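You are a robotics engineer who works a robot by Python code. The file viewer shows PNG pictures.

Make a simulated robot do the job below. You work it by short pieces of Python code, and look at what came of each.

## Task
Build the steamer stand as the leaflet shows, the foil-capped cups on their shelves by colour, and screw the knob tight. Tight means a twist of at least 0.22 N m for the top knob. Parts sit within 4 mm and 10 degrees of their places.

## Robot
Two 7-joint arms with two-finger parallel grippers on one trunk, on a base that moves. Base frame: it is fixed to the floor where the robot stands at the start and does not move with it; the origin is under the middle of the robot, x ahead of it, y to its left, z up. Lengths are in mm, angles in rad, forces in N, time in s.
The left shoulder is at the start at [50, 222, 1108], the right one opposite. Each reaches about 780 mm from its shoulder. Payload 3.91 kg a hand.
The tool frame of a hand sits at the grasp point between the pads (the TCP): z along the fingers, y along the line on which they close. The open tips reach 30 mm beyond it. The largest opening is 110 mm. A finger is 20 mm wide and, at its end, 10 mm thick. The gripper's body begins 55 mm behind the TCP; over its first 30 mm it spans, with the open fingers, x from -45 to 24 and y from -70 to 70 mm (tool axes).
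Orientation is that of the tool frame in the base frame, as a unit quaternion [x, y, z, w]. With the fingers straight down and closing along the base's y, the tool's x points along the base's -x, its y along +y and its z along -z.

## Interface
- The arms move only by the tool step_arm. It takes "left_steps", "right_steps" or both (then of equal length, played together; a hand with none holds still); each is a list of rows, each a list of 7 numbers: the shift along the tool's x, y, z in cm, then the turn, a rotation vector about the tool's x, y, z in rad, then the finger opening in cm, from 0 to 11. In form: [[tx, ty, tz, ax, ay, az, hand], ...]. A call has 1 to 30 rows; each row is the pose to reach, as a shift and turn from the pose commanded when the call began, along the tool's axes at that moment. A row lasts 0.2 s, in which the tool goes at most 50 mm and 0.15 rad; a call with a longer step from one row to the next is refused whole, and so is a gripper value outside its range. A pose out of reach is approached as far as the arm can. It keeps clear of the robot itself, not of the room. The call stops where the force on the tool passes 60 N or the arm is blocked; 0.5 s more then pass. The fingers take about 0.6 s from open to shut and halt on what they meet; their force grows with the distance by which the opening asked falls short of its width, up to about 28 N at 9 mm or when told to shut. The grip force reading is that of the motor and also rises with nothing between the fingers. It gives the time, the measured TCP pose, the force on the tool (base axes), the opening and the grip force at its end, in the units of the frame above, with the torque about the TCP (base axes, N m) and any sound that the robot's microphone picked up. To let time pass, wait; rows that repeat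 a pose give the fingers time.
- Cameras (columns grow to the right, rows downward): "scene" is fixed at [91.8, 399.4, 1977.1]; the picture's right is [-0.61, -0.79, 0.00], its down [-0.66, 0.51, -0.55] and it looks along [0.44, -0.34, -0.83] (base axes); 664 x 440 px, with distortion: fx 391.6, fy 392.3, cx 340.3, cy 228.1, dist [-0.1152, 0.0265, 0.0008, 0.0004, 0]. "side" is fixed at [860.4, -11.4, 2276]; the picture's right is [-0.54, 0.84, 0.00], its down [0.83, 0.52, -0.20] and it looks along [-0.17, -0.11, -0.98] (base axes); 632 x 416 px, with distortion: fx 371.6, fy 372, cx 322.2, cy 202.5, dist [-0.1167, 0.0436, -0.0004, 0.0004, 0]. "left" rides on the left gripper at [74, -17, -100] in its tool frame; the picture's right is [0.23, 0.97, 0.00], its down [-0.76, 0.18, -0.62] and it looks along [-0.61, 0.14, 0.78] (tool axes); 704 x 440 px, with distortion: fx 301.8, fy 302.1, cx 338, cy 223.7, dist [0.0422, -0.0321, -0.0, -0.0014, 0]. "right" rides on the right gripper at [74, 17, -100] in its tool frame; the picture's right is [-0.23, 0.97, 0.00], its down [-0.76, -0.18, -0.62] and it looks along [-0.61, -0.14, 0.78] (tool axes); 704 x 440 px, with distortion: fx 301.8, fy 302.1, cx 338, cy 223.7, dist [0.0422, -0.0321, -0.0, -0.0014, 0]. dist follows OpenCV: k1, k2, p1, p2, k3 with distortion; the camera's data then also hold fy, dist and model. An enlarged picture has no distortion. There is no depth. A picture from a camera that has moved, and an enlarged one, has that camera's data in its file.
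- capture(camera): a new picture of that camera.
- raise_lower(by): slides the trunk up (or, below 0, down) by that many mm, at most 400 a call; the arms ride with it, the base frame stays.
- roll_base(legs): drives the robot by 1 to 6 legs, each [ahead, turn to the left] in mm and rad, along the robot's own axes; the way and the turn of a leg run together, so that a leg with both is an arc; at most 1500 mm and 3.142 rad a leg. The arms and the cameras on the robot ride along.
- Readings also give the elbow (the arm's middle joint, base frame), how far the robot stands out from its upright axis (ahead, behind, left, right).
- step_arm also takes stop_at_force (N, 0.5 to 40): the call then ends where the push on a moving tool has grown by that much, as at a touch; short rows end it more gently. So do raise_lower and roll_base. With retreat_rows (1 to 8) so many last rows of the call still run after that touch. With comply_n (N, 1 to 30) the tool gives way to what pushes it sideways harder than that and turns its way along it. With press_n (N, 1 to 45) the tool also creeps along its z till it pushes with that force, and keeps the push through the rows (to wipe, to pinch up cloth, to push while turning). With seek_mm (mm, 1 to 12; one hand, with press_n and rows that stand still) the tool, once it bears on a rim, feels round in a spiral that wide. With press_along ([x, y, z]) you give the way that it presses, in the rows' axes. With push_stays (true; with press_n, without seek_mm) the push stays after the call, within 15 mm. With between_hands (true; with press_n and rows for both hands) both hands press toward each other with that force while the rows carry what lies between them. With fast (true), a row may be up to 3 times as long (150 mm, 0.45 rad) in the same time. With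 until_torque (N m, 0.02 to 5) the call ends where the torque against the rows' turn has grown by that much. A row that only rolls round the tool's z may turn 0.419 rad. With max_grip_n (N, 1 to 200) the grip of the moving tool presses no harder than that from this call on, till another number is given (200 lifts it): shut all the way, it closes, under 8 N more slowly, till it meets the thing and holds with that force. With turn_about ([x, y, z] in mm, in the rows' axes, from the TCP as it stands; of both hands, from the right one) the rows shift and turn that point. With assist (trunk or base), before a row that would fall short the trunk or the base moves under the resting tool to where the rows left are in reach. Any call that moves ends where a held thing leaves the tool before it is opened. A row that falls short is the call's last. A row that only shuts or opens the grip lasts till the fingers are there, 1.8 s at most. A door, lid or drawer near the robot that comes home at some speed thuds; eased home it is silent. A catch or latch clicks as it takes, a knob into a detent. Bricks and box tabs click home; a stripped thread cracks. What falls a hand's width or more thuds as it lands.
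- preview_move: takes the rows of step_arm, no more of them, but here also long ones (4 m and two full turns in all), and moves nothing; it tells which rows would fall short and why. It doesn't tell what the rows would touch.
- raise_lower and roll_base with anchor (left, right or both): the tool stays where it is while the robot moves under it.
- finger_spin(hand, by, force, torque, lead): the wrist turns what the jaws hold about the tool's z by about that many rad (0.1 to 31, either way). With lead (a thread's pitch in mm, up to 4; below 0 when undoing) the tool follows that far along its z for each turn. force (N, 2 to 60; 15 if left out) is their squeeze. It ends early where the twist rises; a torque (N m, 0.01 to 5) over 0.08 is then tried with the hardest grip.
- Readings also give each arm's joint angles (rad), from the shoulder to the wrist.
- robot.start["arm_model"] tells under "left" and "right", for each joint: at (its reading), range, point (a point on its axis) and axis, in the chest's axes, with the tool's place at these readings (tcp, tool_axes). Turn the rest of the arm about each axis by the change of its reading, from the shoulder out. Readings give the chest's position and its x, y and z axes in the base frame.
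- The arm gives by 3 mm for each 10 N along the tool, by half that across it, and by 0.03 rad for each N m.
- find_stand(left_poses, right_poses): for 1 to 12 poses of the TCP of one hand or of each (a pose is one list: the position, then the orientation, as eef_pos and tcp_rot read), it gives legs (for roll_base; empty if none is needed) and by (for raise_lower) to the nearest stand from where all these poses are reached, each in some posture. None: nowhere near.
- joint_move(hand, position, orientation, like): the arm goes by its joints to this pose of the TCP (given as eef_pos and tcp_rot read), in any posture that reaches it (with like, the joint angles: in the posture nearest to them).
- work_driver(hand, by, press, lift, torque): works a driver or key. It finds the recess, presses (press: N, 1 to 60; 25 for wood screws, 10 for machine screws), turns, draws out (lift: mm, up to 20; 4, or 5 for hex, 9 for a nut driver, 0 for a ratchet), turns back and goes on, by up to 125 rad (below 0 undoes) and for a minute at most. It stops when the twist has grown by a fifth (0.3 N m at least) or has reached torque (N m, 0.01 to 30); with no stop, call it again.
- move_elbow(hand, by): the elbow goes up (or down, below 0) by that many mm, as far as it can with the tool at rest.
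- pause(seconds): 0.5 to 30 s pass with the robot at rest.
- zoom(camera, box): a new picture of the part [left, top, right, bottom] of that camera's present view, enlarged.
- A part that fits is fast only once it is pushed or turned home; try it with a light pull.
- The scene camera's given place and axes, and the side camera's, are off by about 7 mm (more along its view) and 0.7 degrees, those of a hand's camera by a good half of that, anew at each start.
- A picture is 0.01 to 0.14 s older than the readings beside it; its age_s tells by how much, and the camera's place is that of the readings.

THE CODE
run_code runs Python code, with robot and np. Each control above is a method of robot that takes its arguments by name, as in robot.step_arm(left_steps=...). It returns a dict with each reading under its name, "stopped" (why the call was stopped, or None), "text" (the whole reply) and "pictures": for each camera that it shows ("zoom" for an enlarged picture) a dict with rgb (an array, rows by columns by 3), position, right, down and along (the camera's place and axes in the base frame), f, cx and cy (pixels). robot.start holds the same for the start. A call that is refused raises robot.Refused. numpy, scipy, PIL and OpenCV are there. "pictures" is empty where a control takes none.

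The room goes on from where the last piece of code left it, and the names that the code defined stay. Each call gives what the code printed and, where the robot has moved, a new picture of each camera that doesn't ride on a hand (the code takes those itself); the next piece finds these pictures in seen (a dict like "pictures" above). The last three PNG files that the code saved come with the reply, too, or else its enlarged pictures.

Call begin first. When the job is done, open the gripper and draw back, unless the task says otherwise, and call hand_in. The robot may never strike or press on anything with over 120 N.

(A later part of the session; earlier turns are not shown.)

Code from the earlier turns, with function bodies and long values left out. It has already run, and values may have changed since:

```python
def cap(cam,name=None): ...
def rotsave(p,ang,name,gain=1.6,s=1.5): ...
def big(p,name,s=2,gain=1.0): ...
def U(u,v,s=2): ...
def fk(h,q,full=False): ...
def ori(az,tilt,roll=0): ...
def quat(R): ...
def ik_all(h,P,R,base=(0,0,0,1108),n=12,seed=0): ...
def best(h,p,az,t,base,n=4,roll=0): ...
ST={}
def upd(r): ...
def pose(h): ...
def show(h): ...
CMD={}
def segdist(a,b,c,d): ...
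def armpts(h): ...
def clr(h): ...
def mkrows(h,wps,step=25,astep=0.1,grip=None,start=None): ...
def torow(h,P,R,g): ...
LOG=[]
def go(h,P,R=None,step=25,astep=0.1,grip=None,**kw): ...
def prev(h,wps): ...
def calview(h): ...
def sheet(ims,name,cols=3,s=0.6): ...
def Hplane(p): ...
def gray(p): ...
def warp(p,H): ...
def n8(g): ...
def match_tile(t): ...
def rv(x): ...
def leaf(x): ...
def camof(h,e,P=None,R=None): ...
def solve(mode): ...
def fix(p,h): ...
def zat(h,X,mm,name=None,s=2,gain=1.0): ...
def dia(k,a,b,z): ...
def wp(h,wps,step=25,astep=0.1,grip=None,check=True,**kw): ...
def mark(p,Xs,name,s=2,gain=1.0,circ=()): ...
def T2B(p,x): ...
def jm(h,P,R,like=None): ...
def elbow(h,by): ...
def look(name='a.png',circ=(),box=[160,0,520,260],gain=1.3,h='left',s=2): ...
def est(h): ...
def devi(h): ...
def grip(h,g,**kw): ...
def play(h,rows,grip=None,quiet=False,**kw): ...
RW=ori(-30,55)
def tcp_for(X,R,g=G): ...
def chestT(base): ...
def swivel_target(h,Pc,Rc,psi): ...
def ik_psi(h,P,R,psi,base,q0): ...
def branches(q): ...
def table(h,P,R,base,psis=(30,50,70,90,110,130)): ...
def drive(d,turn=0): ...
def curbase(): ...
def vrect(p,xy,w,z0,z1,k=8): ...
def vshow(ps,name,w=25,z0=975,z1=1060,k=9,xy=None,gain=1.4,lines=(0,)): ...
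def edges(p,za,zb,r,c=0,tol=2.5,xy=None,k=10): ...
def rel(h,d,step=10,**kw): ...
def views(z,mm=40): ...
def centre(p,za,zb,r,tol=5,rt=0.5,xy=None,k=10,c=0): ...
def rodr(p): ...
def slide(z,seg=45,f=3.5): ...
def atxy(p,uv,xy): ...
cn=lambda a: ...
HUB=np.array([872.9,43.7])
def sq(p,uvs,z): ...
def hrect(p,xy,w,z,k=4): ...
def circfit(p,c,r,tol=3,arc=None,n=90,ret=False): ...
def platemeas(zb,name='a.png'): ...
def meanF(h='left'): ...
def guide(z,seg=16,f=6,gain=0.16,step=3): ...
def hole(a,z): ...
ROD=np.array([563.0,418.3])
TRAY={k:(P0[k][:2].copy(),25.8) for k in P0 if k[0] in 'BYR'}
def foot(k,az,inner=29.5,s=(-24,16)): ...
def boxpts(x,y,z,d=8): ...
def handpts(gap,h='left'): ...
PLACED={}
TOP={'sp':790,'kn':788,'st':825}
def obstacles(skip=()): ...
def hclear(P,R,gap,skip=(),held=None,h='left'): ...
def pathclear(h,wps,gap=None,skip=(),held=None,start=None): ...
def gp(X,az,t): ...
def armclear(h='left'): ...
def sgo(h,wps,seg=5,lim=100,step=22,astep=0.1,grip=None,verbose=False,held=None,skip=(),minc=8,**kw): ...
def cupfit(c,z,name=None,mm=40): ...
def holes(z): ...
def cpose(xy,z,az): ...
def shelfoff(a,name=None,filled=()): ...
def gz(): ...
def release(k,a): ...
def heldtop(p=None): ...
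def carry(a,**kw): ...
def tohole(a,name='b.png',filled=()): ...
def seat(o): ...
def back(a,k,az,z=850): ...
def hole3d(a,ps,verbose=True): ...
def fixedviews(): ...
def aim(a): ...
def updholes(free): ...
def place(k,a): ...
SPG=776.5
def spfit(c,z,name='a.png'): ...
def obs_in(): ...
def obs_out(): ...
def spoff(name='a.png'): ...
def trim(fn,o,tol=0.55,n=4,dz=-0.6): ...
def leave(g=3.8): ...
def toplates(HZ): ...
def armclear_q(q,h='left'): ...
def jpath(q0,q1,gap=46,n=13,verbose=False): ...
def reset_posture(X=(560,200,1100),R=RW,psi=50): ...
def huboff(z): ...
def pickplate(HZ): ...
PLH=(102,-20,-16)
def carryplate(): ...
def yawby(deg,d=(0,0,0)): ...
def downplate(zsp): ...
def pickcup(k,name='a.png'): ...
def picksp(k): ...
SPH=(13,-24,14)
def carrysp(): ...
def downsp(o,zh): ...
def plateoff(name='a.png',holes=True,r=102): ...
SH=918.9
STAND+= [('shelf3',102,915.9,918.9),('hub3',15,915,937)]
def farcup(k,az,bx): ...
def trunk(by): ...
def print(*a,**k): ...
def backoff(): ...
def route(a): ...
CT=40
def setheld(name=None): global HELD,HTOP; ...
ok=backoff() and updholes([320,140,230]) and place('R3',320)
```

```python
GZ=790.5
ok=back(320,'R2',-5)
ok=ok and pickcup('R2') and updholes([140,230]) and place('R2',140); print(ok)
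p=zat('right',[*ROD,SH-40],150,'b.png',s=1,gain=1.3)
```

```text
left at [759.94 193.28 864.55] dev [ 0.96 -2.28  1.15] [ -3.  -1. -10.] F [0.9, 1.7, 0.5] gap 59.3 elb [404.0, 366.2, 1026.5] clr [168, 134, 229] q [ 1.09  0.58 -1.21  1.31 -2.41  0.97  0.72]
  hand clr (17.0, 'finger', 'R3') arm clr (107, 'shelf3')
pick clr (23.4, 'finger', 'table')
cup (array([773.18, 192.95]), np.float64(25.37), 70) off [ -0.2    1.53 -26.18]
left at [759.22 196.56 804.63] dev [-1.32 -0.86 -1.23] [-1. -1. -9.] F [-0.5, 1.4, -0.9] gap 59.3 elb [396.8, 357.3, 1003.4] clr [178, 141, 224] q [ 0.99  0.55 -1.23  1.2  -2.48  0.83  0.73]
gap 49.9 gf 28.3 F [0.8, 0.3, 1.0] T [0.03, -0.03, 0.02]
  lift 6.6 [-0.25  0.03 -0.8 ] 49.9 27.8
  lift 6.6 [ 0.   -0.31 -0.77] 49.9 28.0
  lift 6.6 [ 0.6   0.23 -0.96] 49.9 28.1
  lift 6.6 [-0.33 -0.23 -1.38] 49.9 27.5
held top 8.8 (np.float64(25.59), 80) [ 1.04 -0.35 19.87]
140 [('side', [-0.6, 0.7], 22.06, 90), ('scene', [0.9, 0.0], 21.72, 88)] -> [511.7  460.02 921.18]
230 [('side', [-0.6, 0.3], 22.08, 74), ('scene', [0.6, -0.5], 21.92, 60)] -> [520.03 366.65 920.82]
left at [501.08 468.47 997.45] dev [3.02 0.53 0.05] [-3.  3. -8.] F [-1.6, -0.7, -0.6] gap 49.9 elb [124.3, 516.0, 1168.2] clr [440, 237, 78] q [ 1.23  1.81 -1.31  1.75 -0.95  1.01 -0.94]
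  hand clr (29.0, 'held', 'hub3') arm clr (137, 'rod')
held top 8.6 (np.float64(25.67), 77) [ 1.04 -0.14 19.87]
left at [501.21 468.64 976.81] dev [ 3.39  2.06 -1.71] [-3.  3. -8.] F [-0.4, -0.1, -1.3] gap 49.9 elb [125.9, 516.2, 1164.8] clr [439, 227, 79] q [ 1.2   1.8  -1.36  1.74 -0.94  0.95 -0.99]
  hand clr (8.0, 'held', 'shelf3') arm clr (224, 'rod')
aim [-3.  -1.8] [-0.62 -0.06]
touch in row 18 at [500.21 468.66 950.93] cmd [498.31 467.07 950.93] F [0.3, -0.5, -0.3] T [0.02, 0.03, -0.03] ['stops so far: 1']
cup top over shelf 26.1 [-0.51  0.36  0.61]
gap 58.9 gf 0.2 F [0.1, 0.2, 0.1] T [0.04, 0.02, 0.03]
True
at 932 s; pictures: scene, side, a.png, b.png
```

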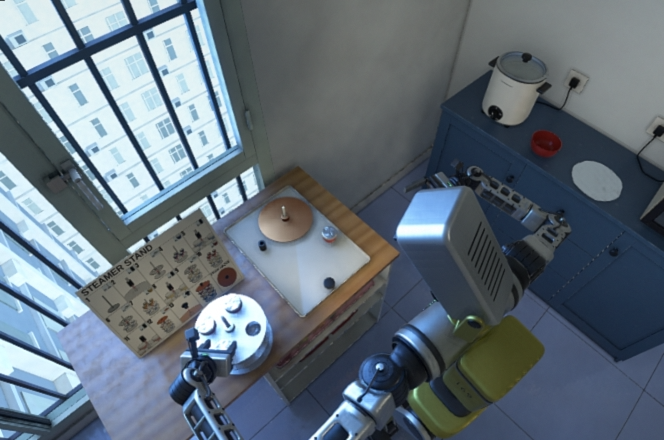

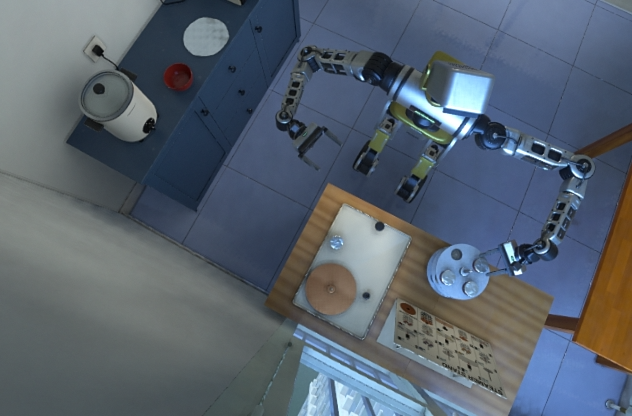

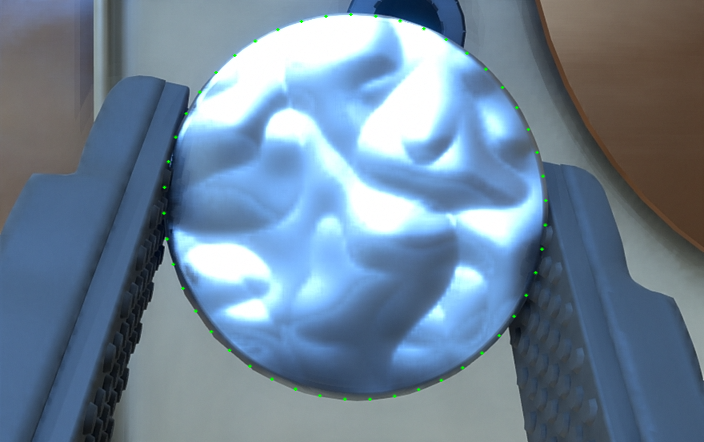

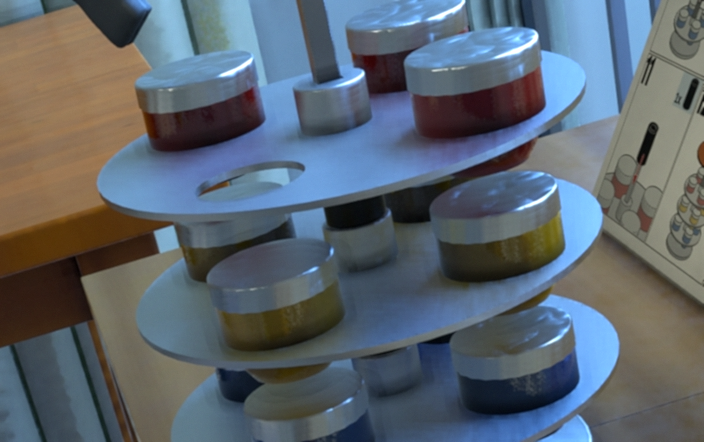

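```python
ok=back(140,'R1',-32)
ok=ok and pickcup('R1') and updholes([230]) and place('R1',230); print(ok)
p=zat('right',[*ROD,SH-40],190,'b.png',s=1.5,gain=1.3)
```

```text
left at [695.49 -29.54 864.55] dev [-1.59 -1.46 -0.95] [ -3.   3. -12.] F [0.0, 0.7, 0.5] gap 60.4 elb [429.3, 272.5, 1004.2] clr [197, 197, 384] q [ 1.06  0.25 -1.27  1.36 -2.43  1.    0.56]
  hand clr (21.5, 'finger', 'R2') arm clr (129, 'shelf3')
pick clr (25.2, 'finger', 'table')
cup (array([705.83, -36.16]), np.float64(25.42), 68) off [  0.68   0.29 -27.19]
left at [696.82 -28.52 805.39] dev [-0.82 -1.18 -0.09] [ -3.   3. -12.] F [-0.4, 0.7, -0.9] gap 60.4 elb [415.7, 267.7, 987.3] clr [212, 212, 383] q [ 0.98  0.21 -1.3   1.23 -2.48  0.86  0.54]
gap 50.1 gf 27.6 F [0.3, -0.6, 1.1] T [0.02, -0.01, 0.0]
  lift 5.8 [-0.13  0.04 -1.01] 50.1 28.3
  lift 6.1 [-0.05 -0.1  -0.88] 50.1 28.6
  lift 6.8 [-0.15 -0.1  -1.16] 50.1 27.5
  lift 7.0 [ 0.13 -0.14 -1.14] 50.1 28.0
held top 7.5 (np.float64(25.56), 84) [-1.23 -0.17 17.97]
230 [('side', [0.6, 1.0], 21.77, 90), ('scene', [1.3, 0.5], 21.78, 90)] -> [520.88 367.28 920.08]
left at [510.33 366.18 997.46] dev [ 1.87  0.52 -0.26] [ -5.   1. -10.] F [-1.5, -0.4, -1.7] gap 50.1 elb [150.7, 519.1, 1172.9] clr [430, 223, 74] q [ 0.93  1.74 -0.99  2.37 -2.09  0.98  0.94]
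  hand clr (25.3, 'finger', 'rod') arm clr (126, 'shelf3')
held top 6.6 (np.float64(25.7), 81) [-1.26 -0.15 17.95]
left at [510.36 366.2  978.84] dev [ 1.54  2.3  -1.04] [ -5.   1. -10.] F [2.2, 0.6, -1.3] gap 50.1 elb [157.3, 516.6, 1169.9] clr [428, 212, 72] q [ 0.9   1.73 -1.04  2.36 -2.17  0.93  0.98]
  hand clr (8.0, 'held', 'shelf3') arm clr (210, 'rod')
aim [-2.37 -1.96] [0.32 1.13]
touch in row 19 at [510.57 366.   952.43] cmd [508.53 365.17 952.43] F [0.1, 0.4, 0.4] T [0.01, 0.01, -0.01] ['stops so far: 1']
cup top over shelf 25.6 [0.07 0.24 0.05]
gap 58.9 gf 0.0 F [-0.1, 0.3, 0.5] T [-0.02, 0.02, 0.0]
True
at 969 s; pictures: scene, side, a.png, b.png
```

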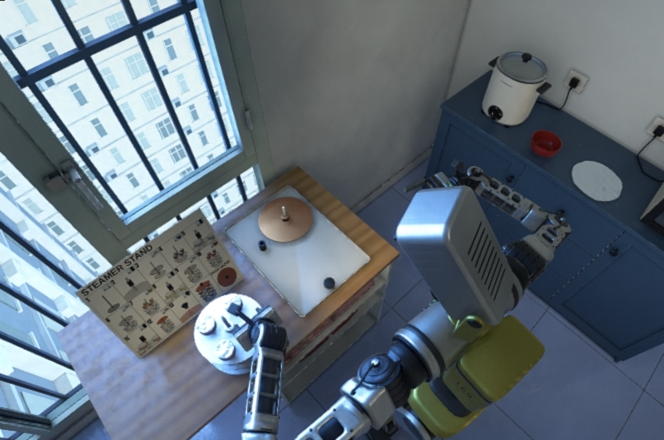

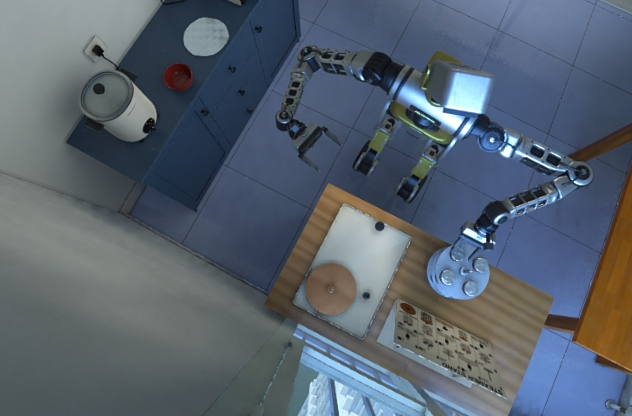

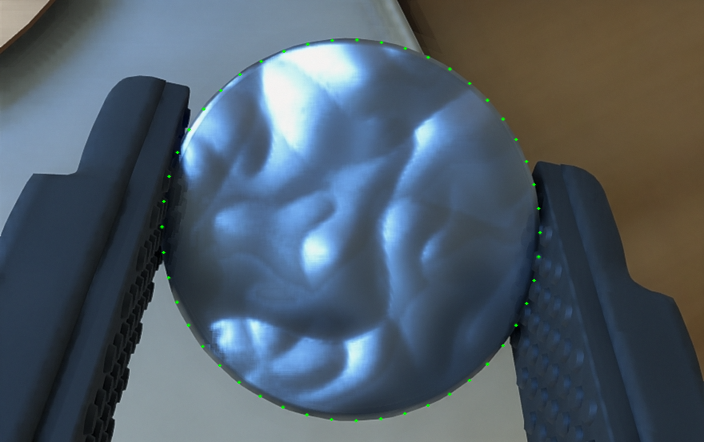

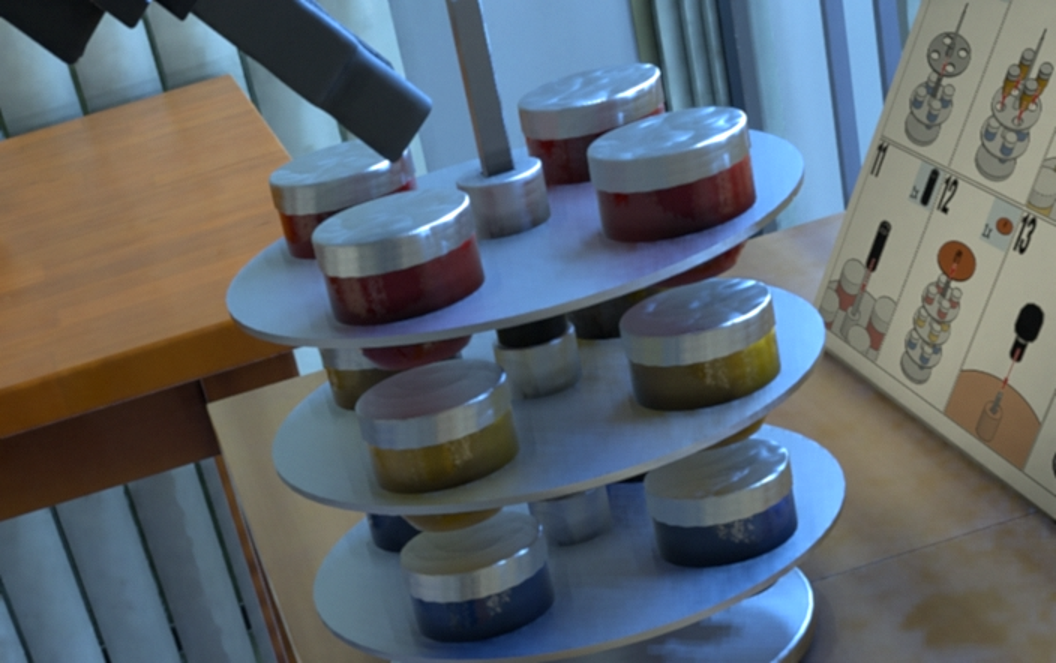

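```python
def resync(h,n=14):
    Ls=[l for l in LOG if l[0]==h][-n:]; d=np.mean([l[3] for l in Ls],0); a=np.mean([l[4] for l in Ls],0)
    CMD[h]=(CMD[h][0]+d,rv(a)@CMD[h][1]); LOG[:]=[l for l in LOG if l[0]!=h]; print('resync',d,a*1000)
resync('left',25)
TOP['st']=766; TRAY['lidhub']=(HUB.copy(),15); TOP['li']=783
k='sp4'
print([(az,hclear(*gp((*TRAY[k][0],SPG),az,55),38,skip=(k,))) for az in range(-20,31,10)])
for az in(10,):
    P,R=gp((*TRAY[k][0],SPG),az,55); table('left',P,R,curbase(),psis=(50,70,90,110))
ok=sgo('left',[gp((600,220,1000),-10,45),gp((740,150,920),5,52)],grip=3.8,verbose=True)
```

```text
resync [ 0.17 -0.51 -0.2 ] [-3.13  1.59 -9.83]
[(-20, (12.0, 'finger', 'table')), (-10, (11.7, 'finger', 'stack')), (0, (10.6, 'finger', 'stack')), (10, (10.4, 'finger', 'stack')), (20, (11.0, 'finger', 'stack')), (30, (10.8, 'finger', 'stack'))]
    50 elb [398. 267. 958.] A [ 0.84  0.22 -0.92] B [-2.3   2.92  2.22] q4 0.87 w+ [3.07 0.75 1.1 ]
    70 elb [415. 283. 986.] A [ 0.97  0.29 -1.28] B [-2.17  2.85  1.87] q4 0.87 w+ [-3.06  0.75  1.32]
    90 elb [ 432.  287. 1019.] A [ 1.12  0.3  -1.64] B [-2.02  2.84  1.5 ] q4 0.87 w+ [-2.9   0.73  1.54]
    110 elb [ 447.  278. 1051.] A [ 1.27  0.27 -2.  ] B [-1.87  2.87  1.15] q4 0.87 w+ [-2.75  0.68  1.76]
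left at [ 557.49  275.71 1007.36] dev [1.21 1.99 0.04] [-0. -2. -3.] F [-0.7, -0.9, 0.9] gap 37.9 elb [244.0, 511.1, 1107.8] clr [342, 226, 142] q [ 0.96  1.35 -0.91  2.33 -2.21  1.22  0.93]
left at [617.51 205.97 995.27] dev [ 1.09  2.03 -1.77] [-1. -1.  2.] F [-0.4, -0.4, 0.7] gap 37.9 elb [326.6, 461.5, 1059.5] clr [244, 194, 207] q [ 1.01  0.99 -1.    2.16 -2.43  1.32  0.96]
left at [694.35 165.06 949.86] dev [-0.55 -0.26 -2.66] [2. 5. 4.] F [-0.5, 0.6, -0.4] gap 37.9 elb [380.8, 388.9, 1020.9] clr [185, 166, 259] q [ 1.    0.67 -1.09  1.82 -2.74  1.31  1.07]
left at [725.08 148.7  931.7 ] dev [ 0.52 -0.8  -2.  ] [ 1. -3. -2.] F [-0.9, 0.4, 1.0] gap 37.9 elb [397.1, 357.2, 1013.5] clr [177, 167, 283] q [ 1.    0.55 -1.12  1.64 -2.84  1.26  1.11]
  hand clr (21.8, 'finger', 'R1') arm clr (106, 'R1')
at 974 s; pictures: scene, side
```

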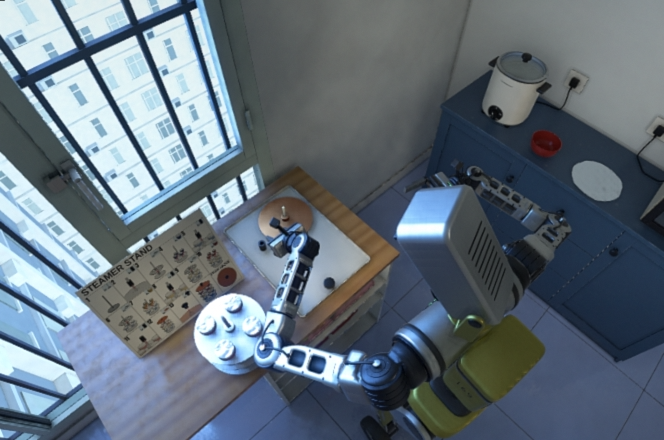

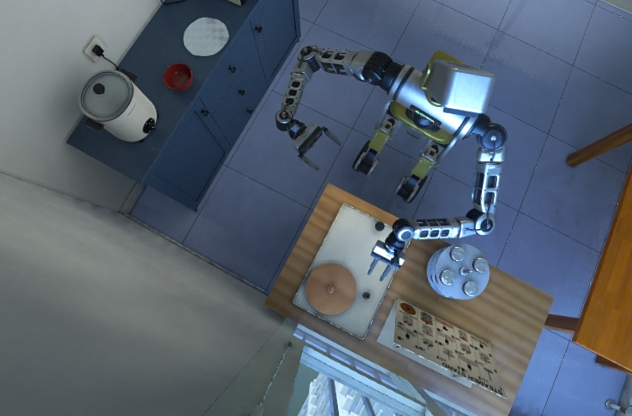

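```python
elbow('left',85)
ok=sgo('left',[gp((*TRAY[k][0],850),10,55),gp((*TRAY[k][0],818),10,55)],step=14,seg=3); meanF()
print(armclear(),prev('left',[gp((*TRAY[k][0],SPG-1),10,55)]))
ok=ok and picksp(k); print(ok,armclear())
```

```text
elbow None [423.5, 372.5, 1094.2] [169, 160, 283] [ 1.37  0.61 -1.63  1.64 -2.66  1.14  1.43] [ 1.42 -0.1  -0.7 ]
left at [805.65 173.72 828.9 ] dev [1.85 1.58 0.4 ] [ 5. -2. -1.] F [0.1, 0.1, -0.1] gap 37.9 elb [434.6, 308.3, 1044.5] clr [172, 166, 285] q [ 1.21  0.37 -1.66  1.01 -2.82  0.81  1.49]
  hand clr (14.9, 'finger', 'sp4') arm clr (107, 'R1')
(106, 'R1') every row is in reach
off [ -2.26  -1.4  -42.35] (array([820.65, 176.86]), np.float64(12.91), 90)
left at [804.3  172.88 798.54] dev [2.2  1.82 1.46] [ 5. -2. -1.] F [0.6, -0.3, -0.7] gap 37.9 elb [429.9, 291.8, 1029.8] clr [182, 177, 285] q [ 1.15  0.32 -1.66  0.91 -2.88  0.74  1.53]
off [ -0.7   -0.9  -12.56] (array([821.35, 176.82]), np.float64(12.89), 90)
left at [803.88 172.34 785.99] dev [ 1.72  2.06 -0.09] [ 2. -2. -4.] F [0.0, 0.0, 0.2] gap 37.9 elb [435.5, 284.6, 1022.1] clr [186, 182, 285] q [ 1.15  0.29 -1.71  0.85 -2.88  0.71  1.58]
gap 23.9 gf 28.4 F [-0.6, -0.1, -0.3] T [-0.01, -0.01, -0.03]
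left at [803.88 172.34 855.99] dev [ 1.82  2.06 -0.39] [ 3. -0.  3.] F [-0.1, 0.1, 0.8] gap 23.9 elb [446.2, 315.0, 1072.5] clr [169, 162, 286] q [ 1.32  0.39 -1.79  1.09 -2.72  0.84  1.55]
in hand [0.62 0.07] (np.float64(12.59), 81)
True (123, 'R1')
at 988 s; pictures: scene, side, a.png
```

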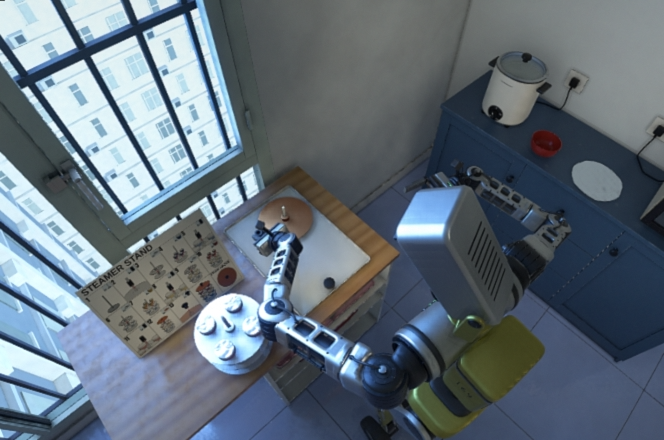

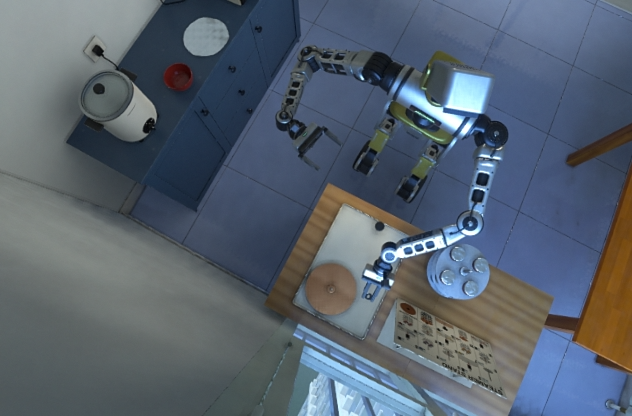

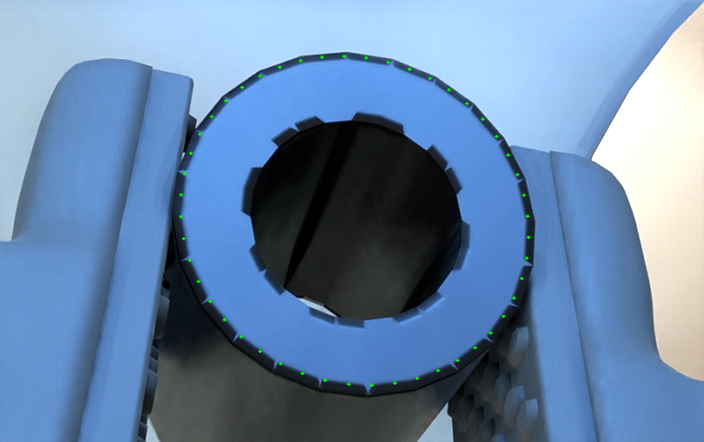

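```python
def sweep(psis=range(30,131,15)):
    q=np.array(ST['left_joint angles']); out=[]
    for psi in list(psis)[::-1]:
        o=ik_psi('left',*CMD['left'],psi,curbase(),q)
        if o is not None: q=o[0]; out.append((psi,int(o[1][2]),armclear_q(q)[0]))
    return out
ok=sgo('left',[gp((740,120,920),-10,55),gp((630,100,960),-30,55)],held=SPH,step=18,seg=3)
sw=sweep(); print(sw)
if ok and min(s[2] for s in sw)>115:
    elbow('left',-(ST['left_elbow'][2]-935))
    ok=sgo('left',[gp((600,200,1065),-30,55),gp((*ROD,1065),-30,55),gp((*ROD,1038),-30,55)],held=SPH,minc=4,step=18,seg=4)
    if ok: obs_in(); o=spoff()
```

```text
left at [616.52 107.78 970.9 ] dev [0.38 2.02 0.5 ] [ 0. -4. -0.] F [0.3, 0.0, -0.6] gap 23.9 elb [364.2, 444.6, 1150.8] clr [240, 200, 253] q [ 1.63  0.92 -1.88  2.12 -2.6   0.73  1.22]
  hand clr (66.4, 'held', 'stack') arm clr (131, 'R1')
[(120, 1231, 204), (105, 1173, 191), (90, 1111, 171), (75, 1049, 150), (60, 991, 136), (45, 941, 133), (30, 903, 147)]
elbow None [315.9, 379.6, 937.6] [250, 214, 254] [ 0.54  0.59 -0.56  2.12 -2.56  1.23  0.35] [0.78 1.72 0.4 ]
left at [ 549.52  426.08 1048.9 ] dev [0.38 2.82 0.2 ] [-1. -2. -1.] F [0.2, 0.8, 0.1] gap 23.9 elb [189.8, 468.2, 977.2] clr [375, 225, 40] q [ 0.01  0.94  0.63  1.89 -1.64  1.43 -0.46]
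  hand clr (6.0, 'held', 'rod') arm clr (146, 'shelf3')
right at [500. 130. 975.] dev [-1.1 -0.9  4.2] [ 2. -7.  1.] F [0.2, 0.2, 0.0] gap 110.1 elb [259.4, -263.5, 866.7] clr [746, 481, 299] q [ 0.29  0.18 -0.85  1.8  -1.14  0.34 -1.56]
right (0.7, 25.5) (0.15, 11.2) left [1.3  2.23] (np.float64(13.04), 48) side (2.95, 26.5) zb 1015.7
offset [1.16 3.06] res [ 0.04 -0.5  -0.45]
at 1006 s; pictures: scene, side, a.png
```

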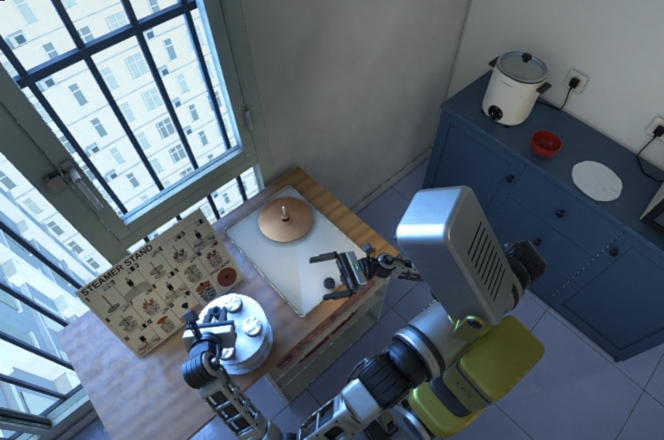

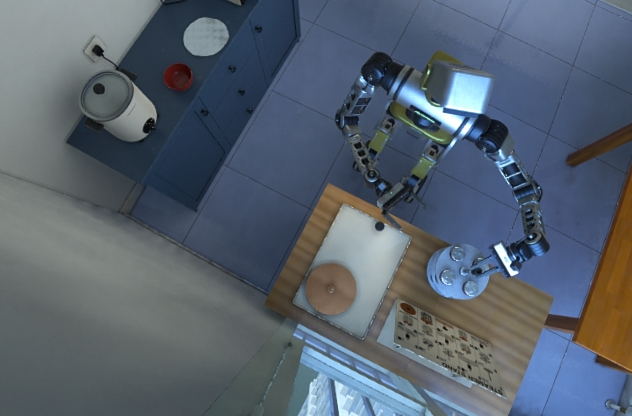

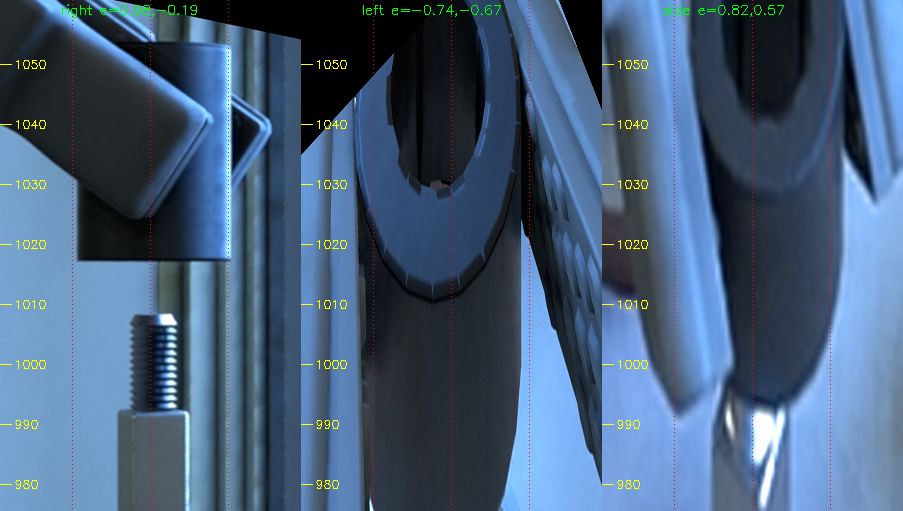

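```python
o=trim(spoff,o,tol=1)
print(o,CMD['left'][0])
```

```text
right (0.65, 25.6) (0.15, 11.2) left [1.78 0.45] (np.float64(13.0), 50) side (1.15, 26.5) zb 1015.0
offset [0.78 1.45] res [-0.01  0.07  0.06]
right (0.4, 25.7) (-0.05, 11.2) left [ 0.83 -1.16] (np.float64(13.16), 48) side (-0.1, 26.0) zb 1015.6
offset [ 0.37 -0.52] res [ 0.02 -0.14 -0.12]
[ 0.37 -0.52] [ 548.26  423.15 1047.7 ]
at 1008 s; pictures: scene, side, a.png
```

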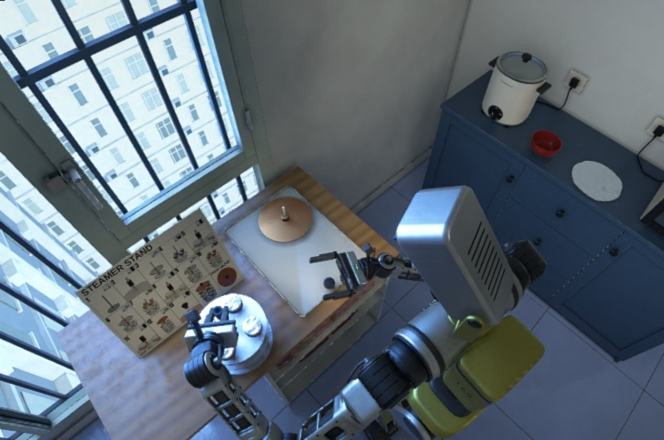

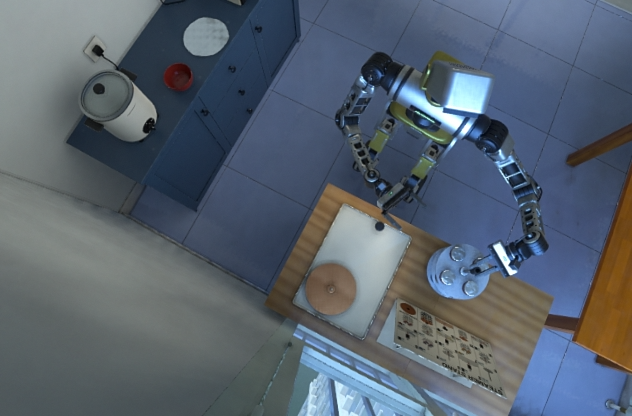

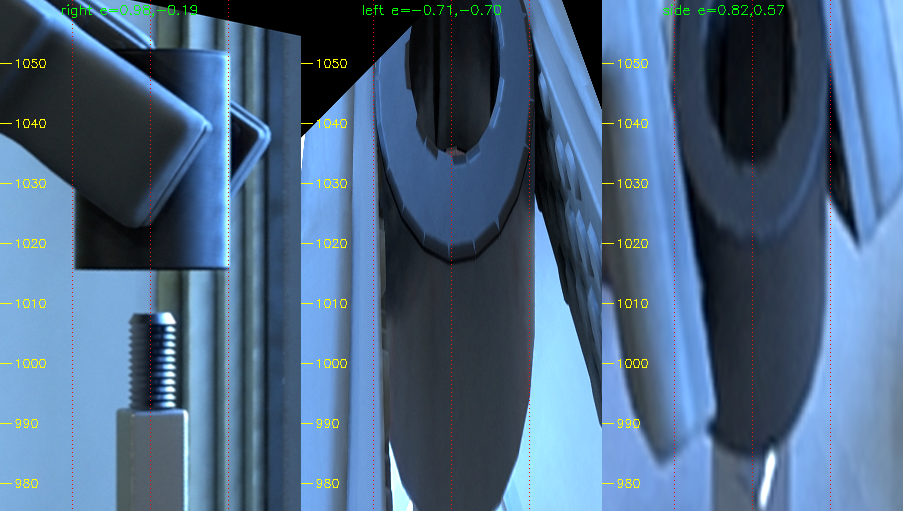

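```python
ok=downsp(o,936.9); print(ok, CMD['left'][0], meanF())
zat('right',[*ROD,965],70,'b.png')
```

```text
left at [ 548.04  423.46 1029.7 ] dev [ 0.96  2.04 -0.4 ] [ 1. -3. -0.] F [1.2, -0.9, -0.6] gap 23.9 elb [187.0, 460.9, 967.9] clr [380, 212, 23] q [-0.02  0.9   0.63  1.9  -1.66  1.41 -0.49]
right (0.25, 25.8) (-0.05, 11.2) left [ 0.64 -1.27] (np.float64(13.12), 47) side (-0.8, 25.8) zb 996.0
offset [ 0.12 -0.91] res [-0.01  0.13  0.11]
right (0.25, 25.8) (-0.05, 11.2) left [-0.36 -1.25] (np.float64(13.2), 48) side (-0.75, 25.9) zb 994.7
offset [ 0.06 -1.38] res [ 0.03 -0.24 -0.2 ]
right (-0.3, 25.7) (-0.05, 11.2) left [0.11 0.62] (np.float64(13.15), 45) side (0.45, 26.7) zb 994.9
offset [-0.06  1.  ] res [ 0.02 -0.17 -0.15]
right (0.2, 25.7) (-0.05, 11.2) left [ 0.63 -1.37] (np.float64(13.11), 47) side (-0.3, 26.2) zb 994.1
offset [ 0.14 -0.65] res [ 0.02 -0.2  -0.17]
left at [ 547.88  424.62 1014.9 ] dev [-0.58  1.18  0.6 ] [ 1. -3. -0.] F [0.6, -0.4, -0.7] gap 23.9 elb [177.8, 453.4, 961.8] clr [385, 204, 16] q [-0.05  0.87  0.63  1.9  -1.68  1.39 -0.52]
[547.88 424.62 986.9 ] [-0.32  0.38 -0.38] [0.0, 0.01, 0.01]
[547.88 424.62 977.3 ] [-0.15  0.35  0.1 ] [0.02, 0.01, 0.0]
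touch in row 11 at [548.99 426.12 969.46] cmd [547.88 424.62 969.46] F [-0.5, 0.1, 0.2] T [0.0, 0.01, 0.03] ['stops so far: 1']
spacer foot at 936.0587261844075
True [547.88 424.62 969.46] [-0.26  0.31 -0.27]
at 1024 s; pictures: scene, side, a.png, b.png
```

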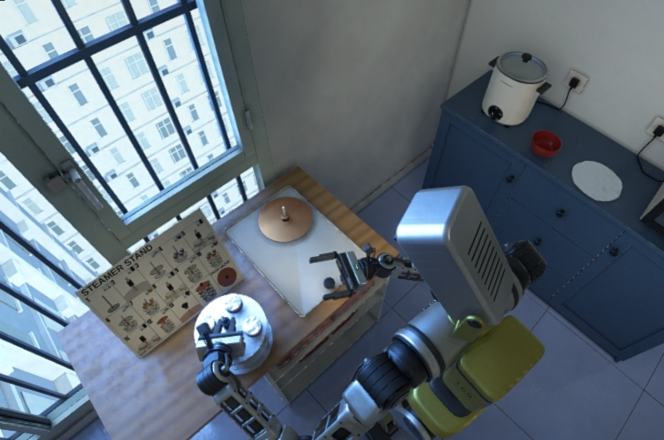

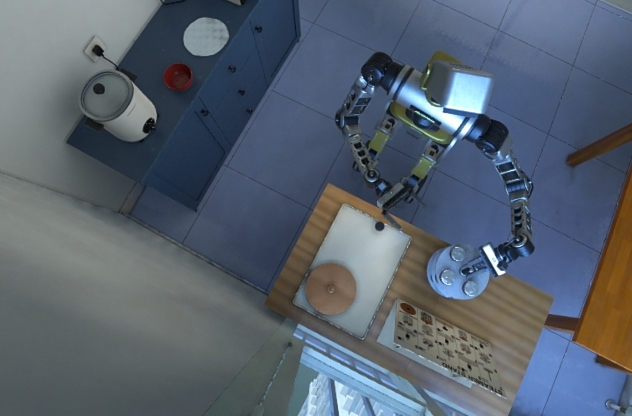

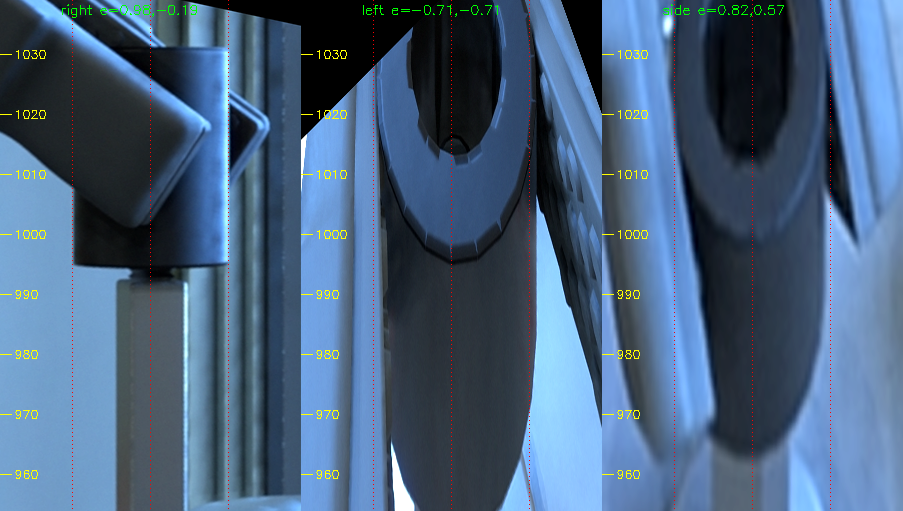

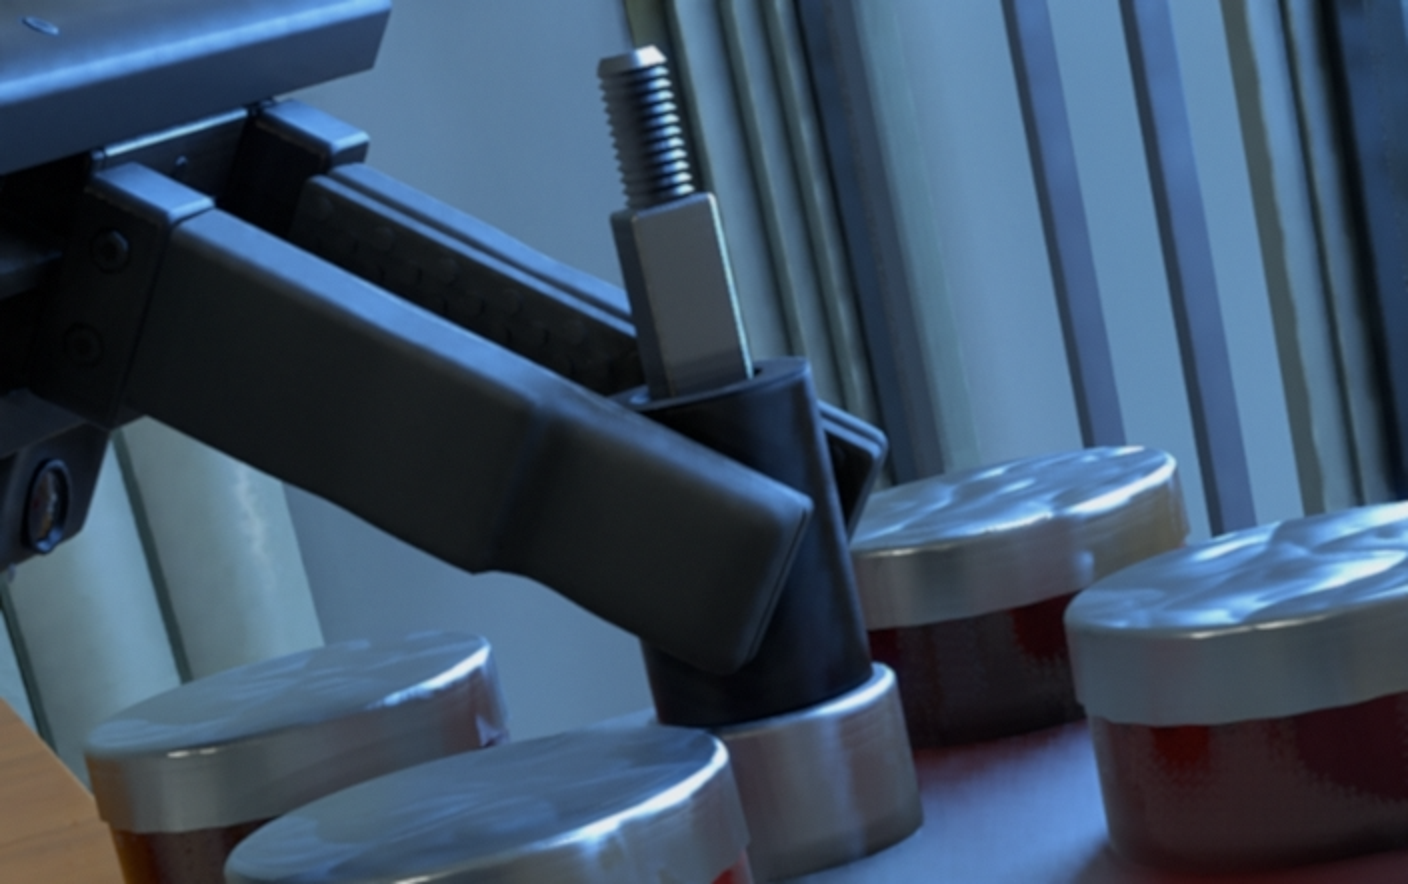

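```python
leave(); STAND.append(('sp_4',13,936,973)); print(CMD['left'][0])
zat('right',[*ROD,965],70,'b.png')
print(STAND); print(TRAY); print(TOP); print(PLH, SPH)
```

```text
gap 37.9 gf 0.0 F [0.0, 0.5, 0.0] T [0.02, 0.02, 0.05]
[ 508.91  447.12 1007.46]
[('rod', 7, 750, 1008), ('base', 85, 750, 765.5), ('shelf1', 102, 801.5, 804.5), ('hub1', 15, 765, 822.5), ('sp_2', 13, 822, 859), ('shelf2', 102, 858.7, 861.7), ('hub2', 15, 858, 879.7), ('sp_3', 13, 879, 916), ('shelf3', 102, 915.9, 918.9), ('hub3', 15, 915, 937), ('sp_4', 13, 936, 973)]
{'knob': (array([554.62,  79.05]), 19.5), 'stack': (array([872.9,  43.7]), 102), 'peg': (array([872.9,  43.7]), 4.5), 'lidhub': (array([872.9,  43.7]), 15)}
{'sp': 790, 'kn': 788, 'st': 766, 'pe': 836, 'li': 783}
(102, -20, -16) (13, -24, 14)
at 1027 s; pictures: scene, side, b.png
```

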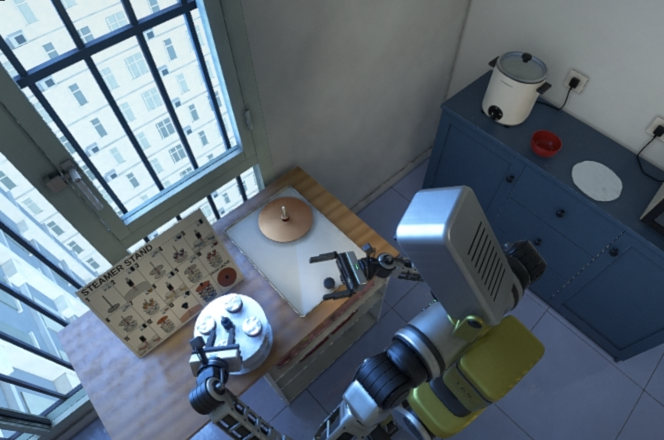

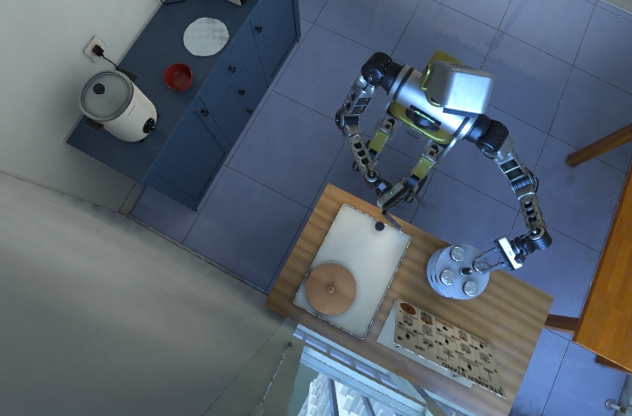

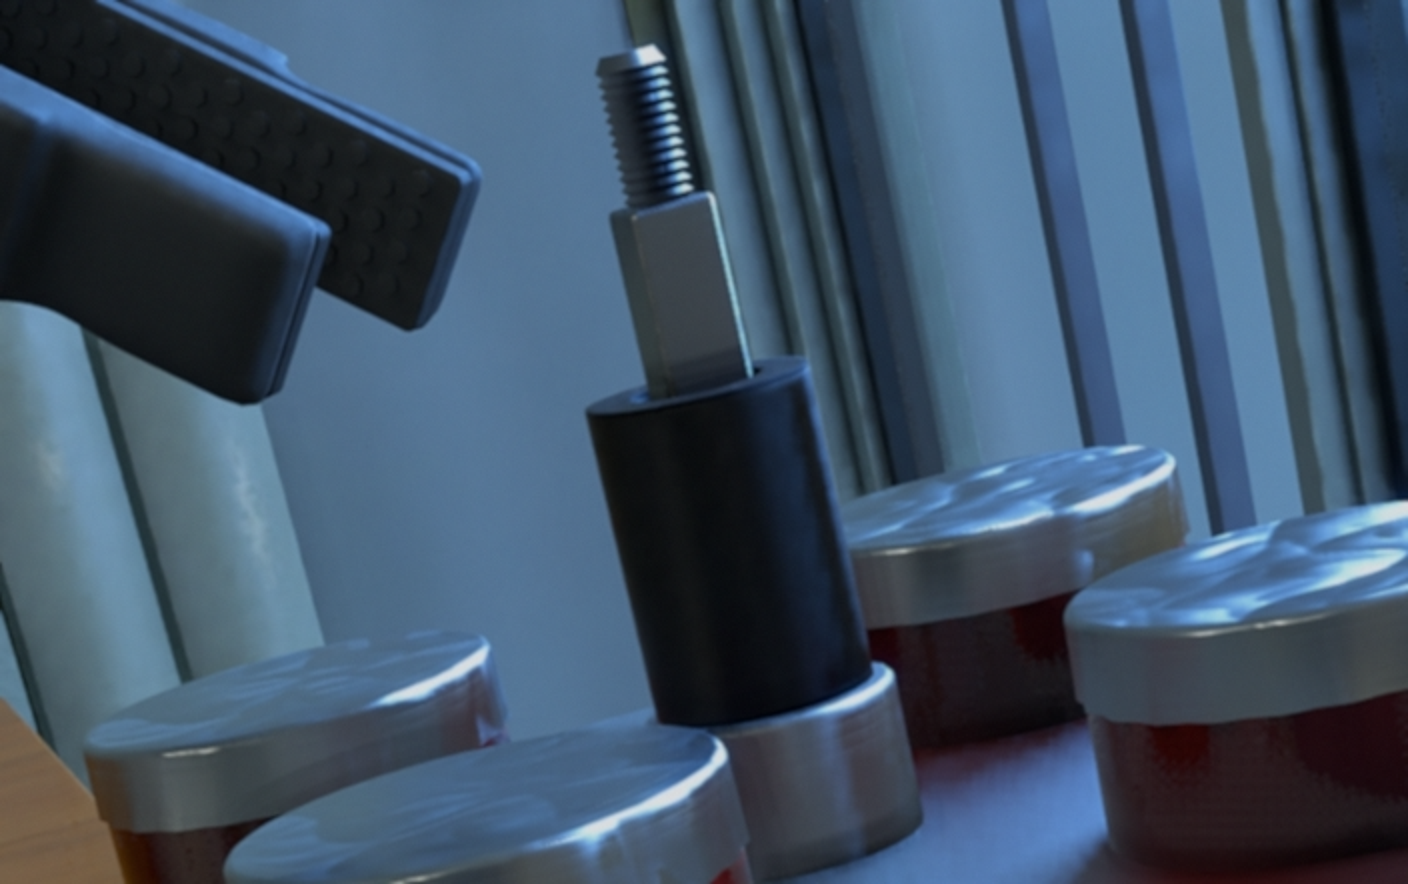

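```python
obs_out()
print(ST['chest position'], ST['left_elbow'], ST['left_joint angles'])
w=[((490,420,1030),RW),((500,280,1030),RW),((640,150,1000),RW)]
print(prev('left',w)); print(pathclear('left',w,46)); print(pathclear('left',w,38))
print(PLACED)
```

```text
right at [ 490. -230. 1040.] dev [-4.  -4.6  3.1] [ 3. -8. -3.] F [-0.5, 0.3, -0.7] gap 110.1 elb [179.2, -482.2, 1003.5] clr [767, 848, 659] q [-0.01  1.07  0.    1.9  -0.5   1.15 -1.44]
[117.0, -0.8, 1147.5] [150.4, 450.2, 954.0] [-0.185, 0.815, 0.817, 1.92, -1.618, 1.454, -0.609]
every row is in reach
((25.4, 'finger', 'rod'), array([ 491.,  401., 1030.]))
((25.3, 'finger', 'rod'), array([ 501.,  436., 1016.]))
{'B4': array([613.3, 375.5, 804.5]), 'B3': array([605.5, 468.6, 804.5]), 'B2': array([512.6, 460.7, 804.5]), 'B1': array([520.64, 367.23, 804.5 ]), 'Y3': array([613.23, 375.96, 861.7 ]), 'Y2': array([604.78, 469.13, 861.7 ]), 'Y4': array([511.65, 460.58, 861.7 ]), 'Y1': array([520.06, 367.54, 861.7 ]), 'R4': array([605.02, 468.4 , 918.9 ]), 'R3': array([613.19, 375.32, 918.9 ]), 'R2': array([511.7 , 460.02, 918.9 ]), 'R1': array([520.88, 367.28, 918.9 ])}
at 1031 s; pictures: scene, side
```

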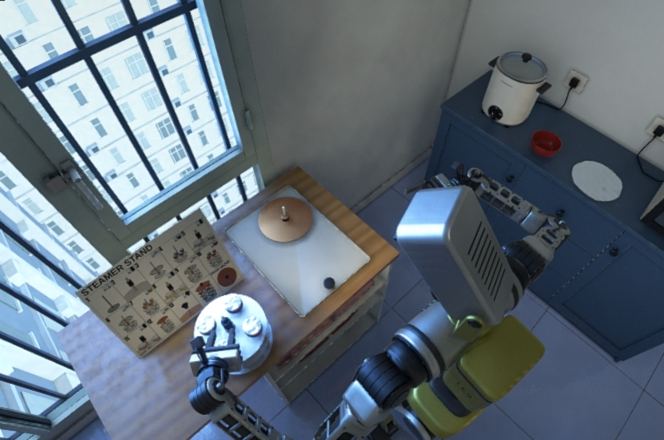

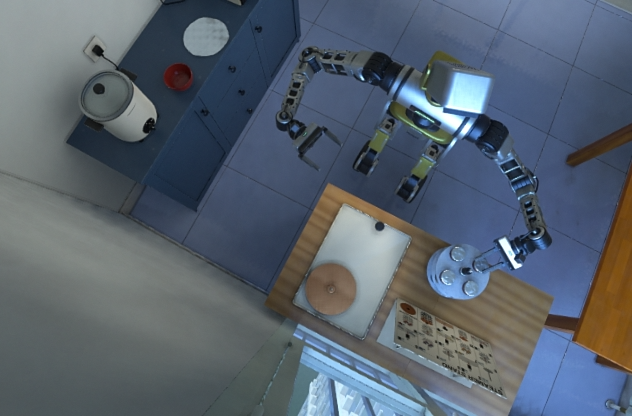

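```python
w=[((490,430,1050),RW),((500,280,1050),RW),((640,150,990),RW)]
print(sgo('left',w,grip=4.6,verbose=True))
print(ST['left_elbow'],sweep())
meanF()
pa=zat('left',[*HUB,775],125,'a.png')
pb=zat('side',[*HUB,775],125,'b.png')
```

```text
left at [ 492.86  387.14 1050.  ] dev [ 1.54  2.26 -0.7 ] [ 1. -3. -0.] F [0.3, -0.7, -0.1] gap 46.3 elb [150.5, 452.2, 964.1] clr [408, 254, 83] q [-0.19  0.85  0.83  2.16 -1.62  1.47 -0.34]
left at [ 500.  280. 1050.] dev [1.8 1.5 1.4] [ 1. -0. -0.] F [-0.3, 0.4, -0.4] gap 46.3 elb [175.3, 465.5, 974.7] clr [390, 254, 156] q [-0.09  0.93  0.52  2.44 -1.83  1.33  0.06]
left at [ 570.  215. 1020.] dev [ 2.1  0.  -1.3] [ 1. -3. -0.] F [0.0, -0.3, 0.6] gap 46.3 elb [253.8, 450.0, 972.8] clr [313, 206, 185] q [ 0.33  0.89 -0.14  2.29 -2.17  1.22  0.23]
left at [640. 150. 990.] dev [ 1.   2.3 -0.2] [ 2. -3. -2.] F [-0.2, -0.5, 0.4] gap 46.3 elb [316.7, 390.7, 944.8] clr [247, 184, 215] q [ 0.56  0.63 -0.43  2.04 -2.4   1.22  0.21]
  hand clr (29.3, 'finger', 'rod') arm clr (125, 'R1')
True
[316.7, 390.7, 944.8] [(120, 1240, 190), (105, 1183, 186), (90, 1122, 173), (75, 1060, 154), (60, 1003, 136), (45, 954, 126), (30, 916, 128)]
at 1037 s; pictures: scene, side, a.png, b.png
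```

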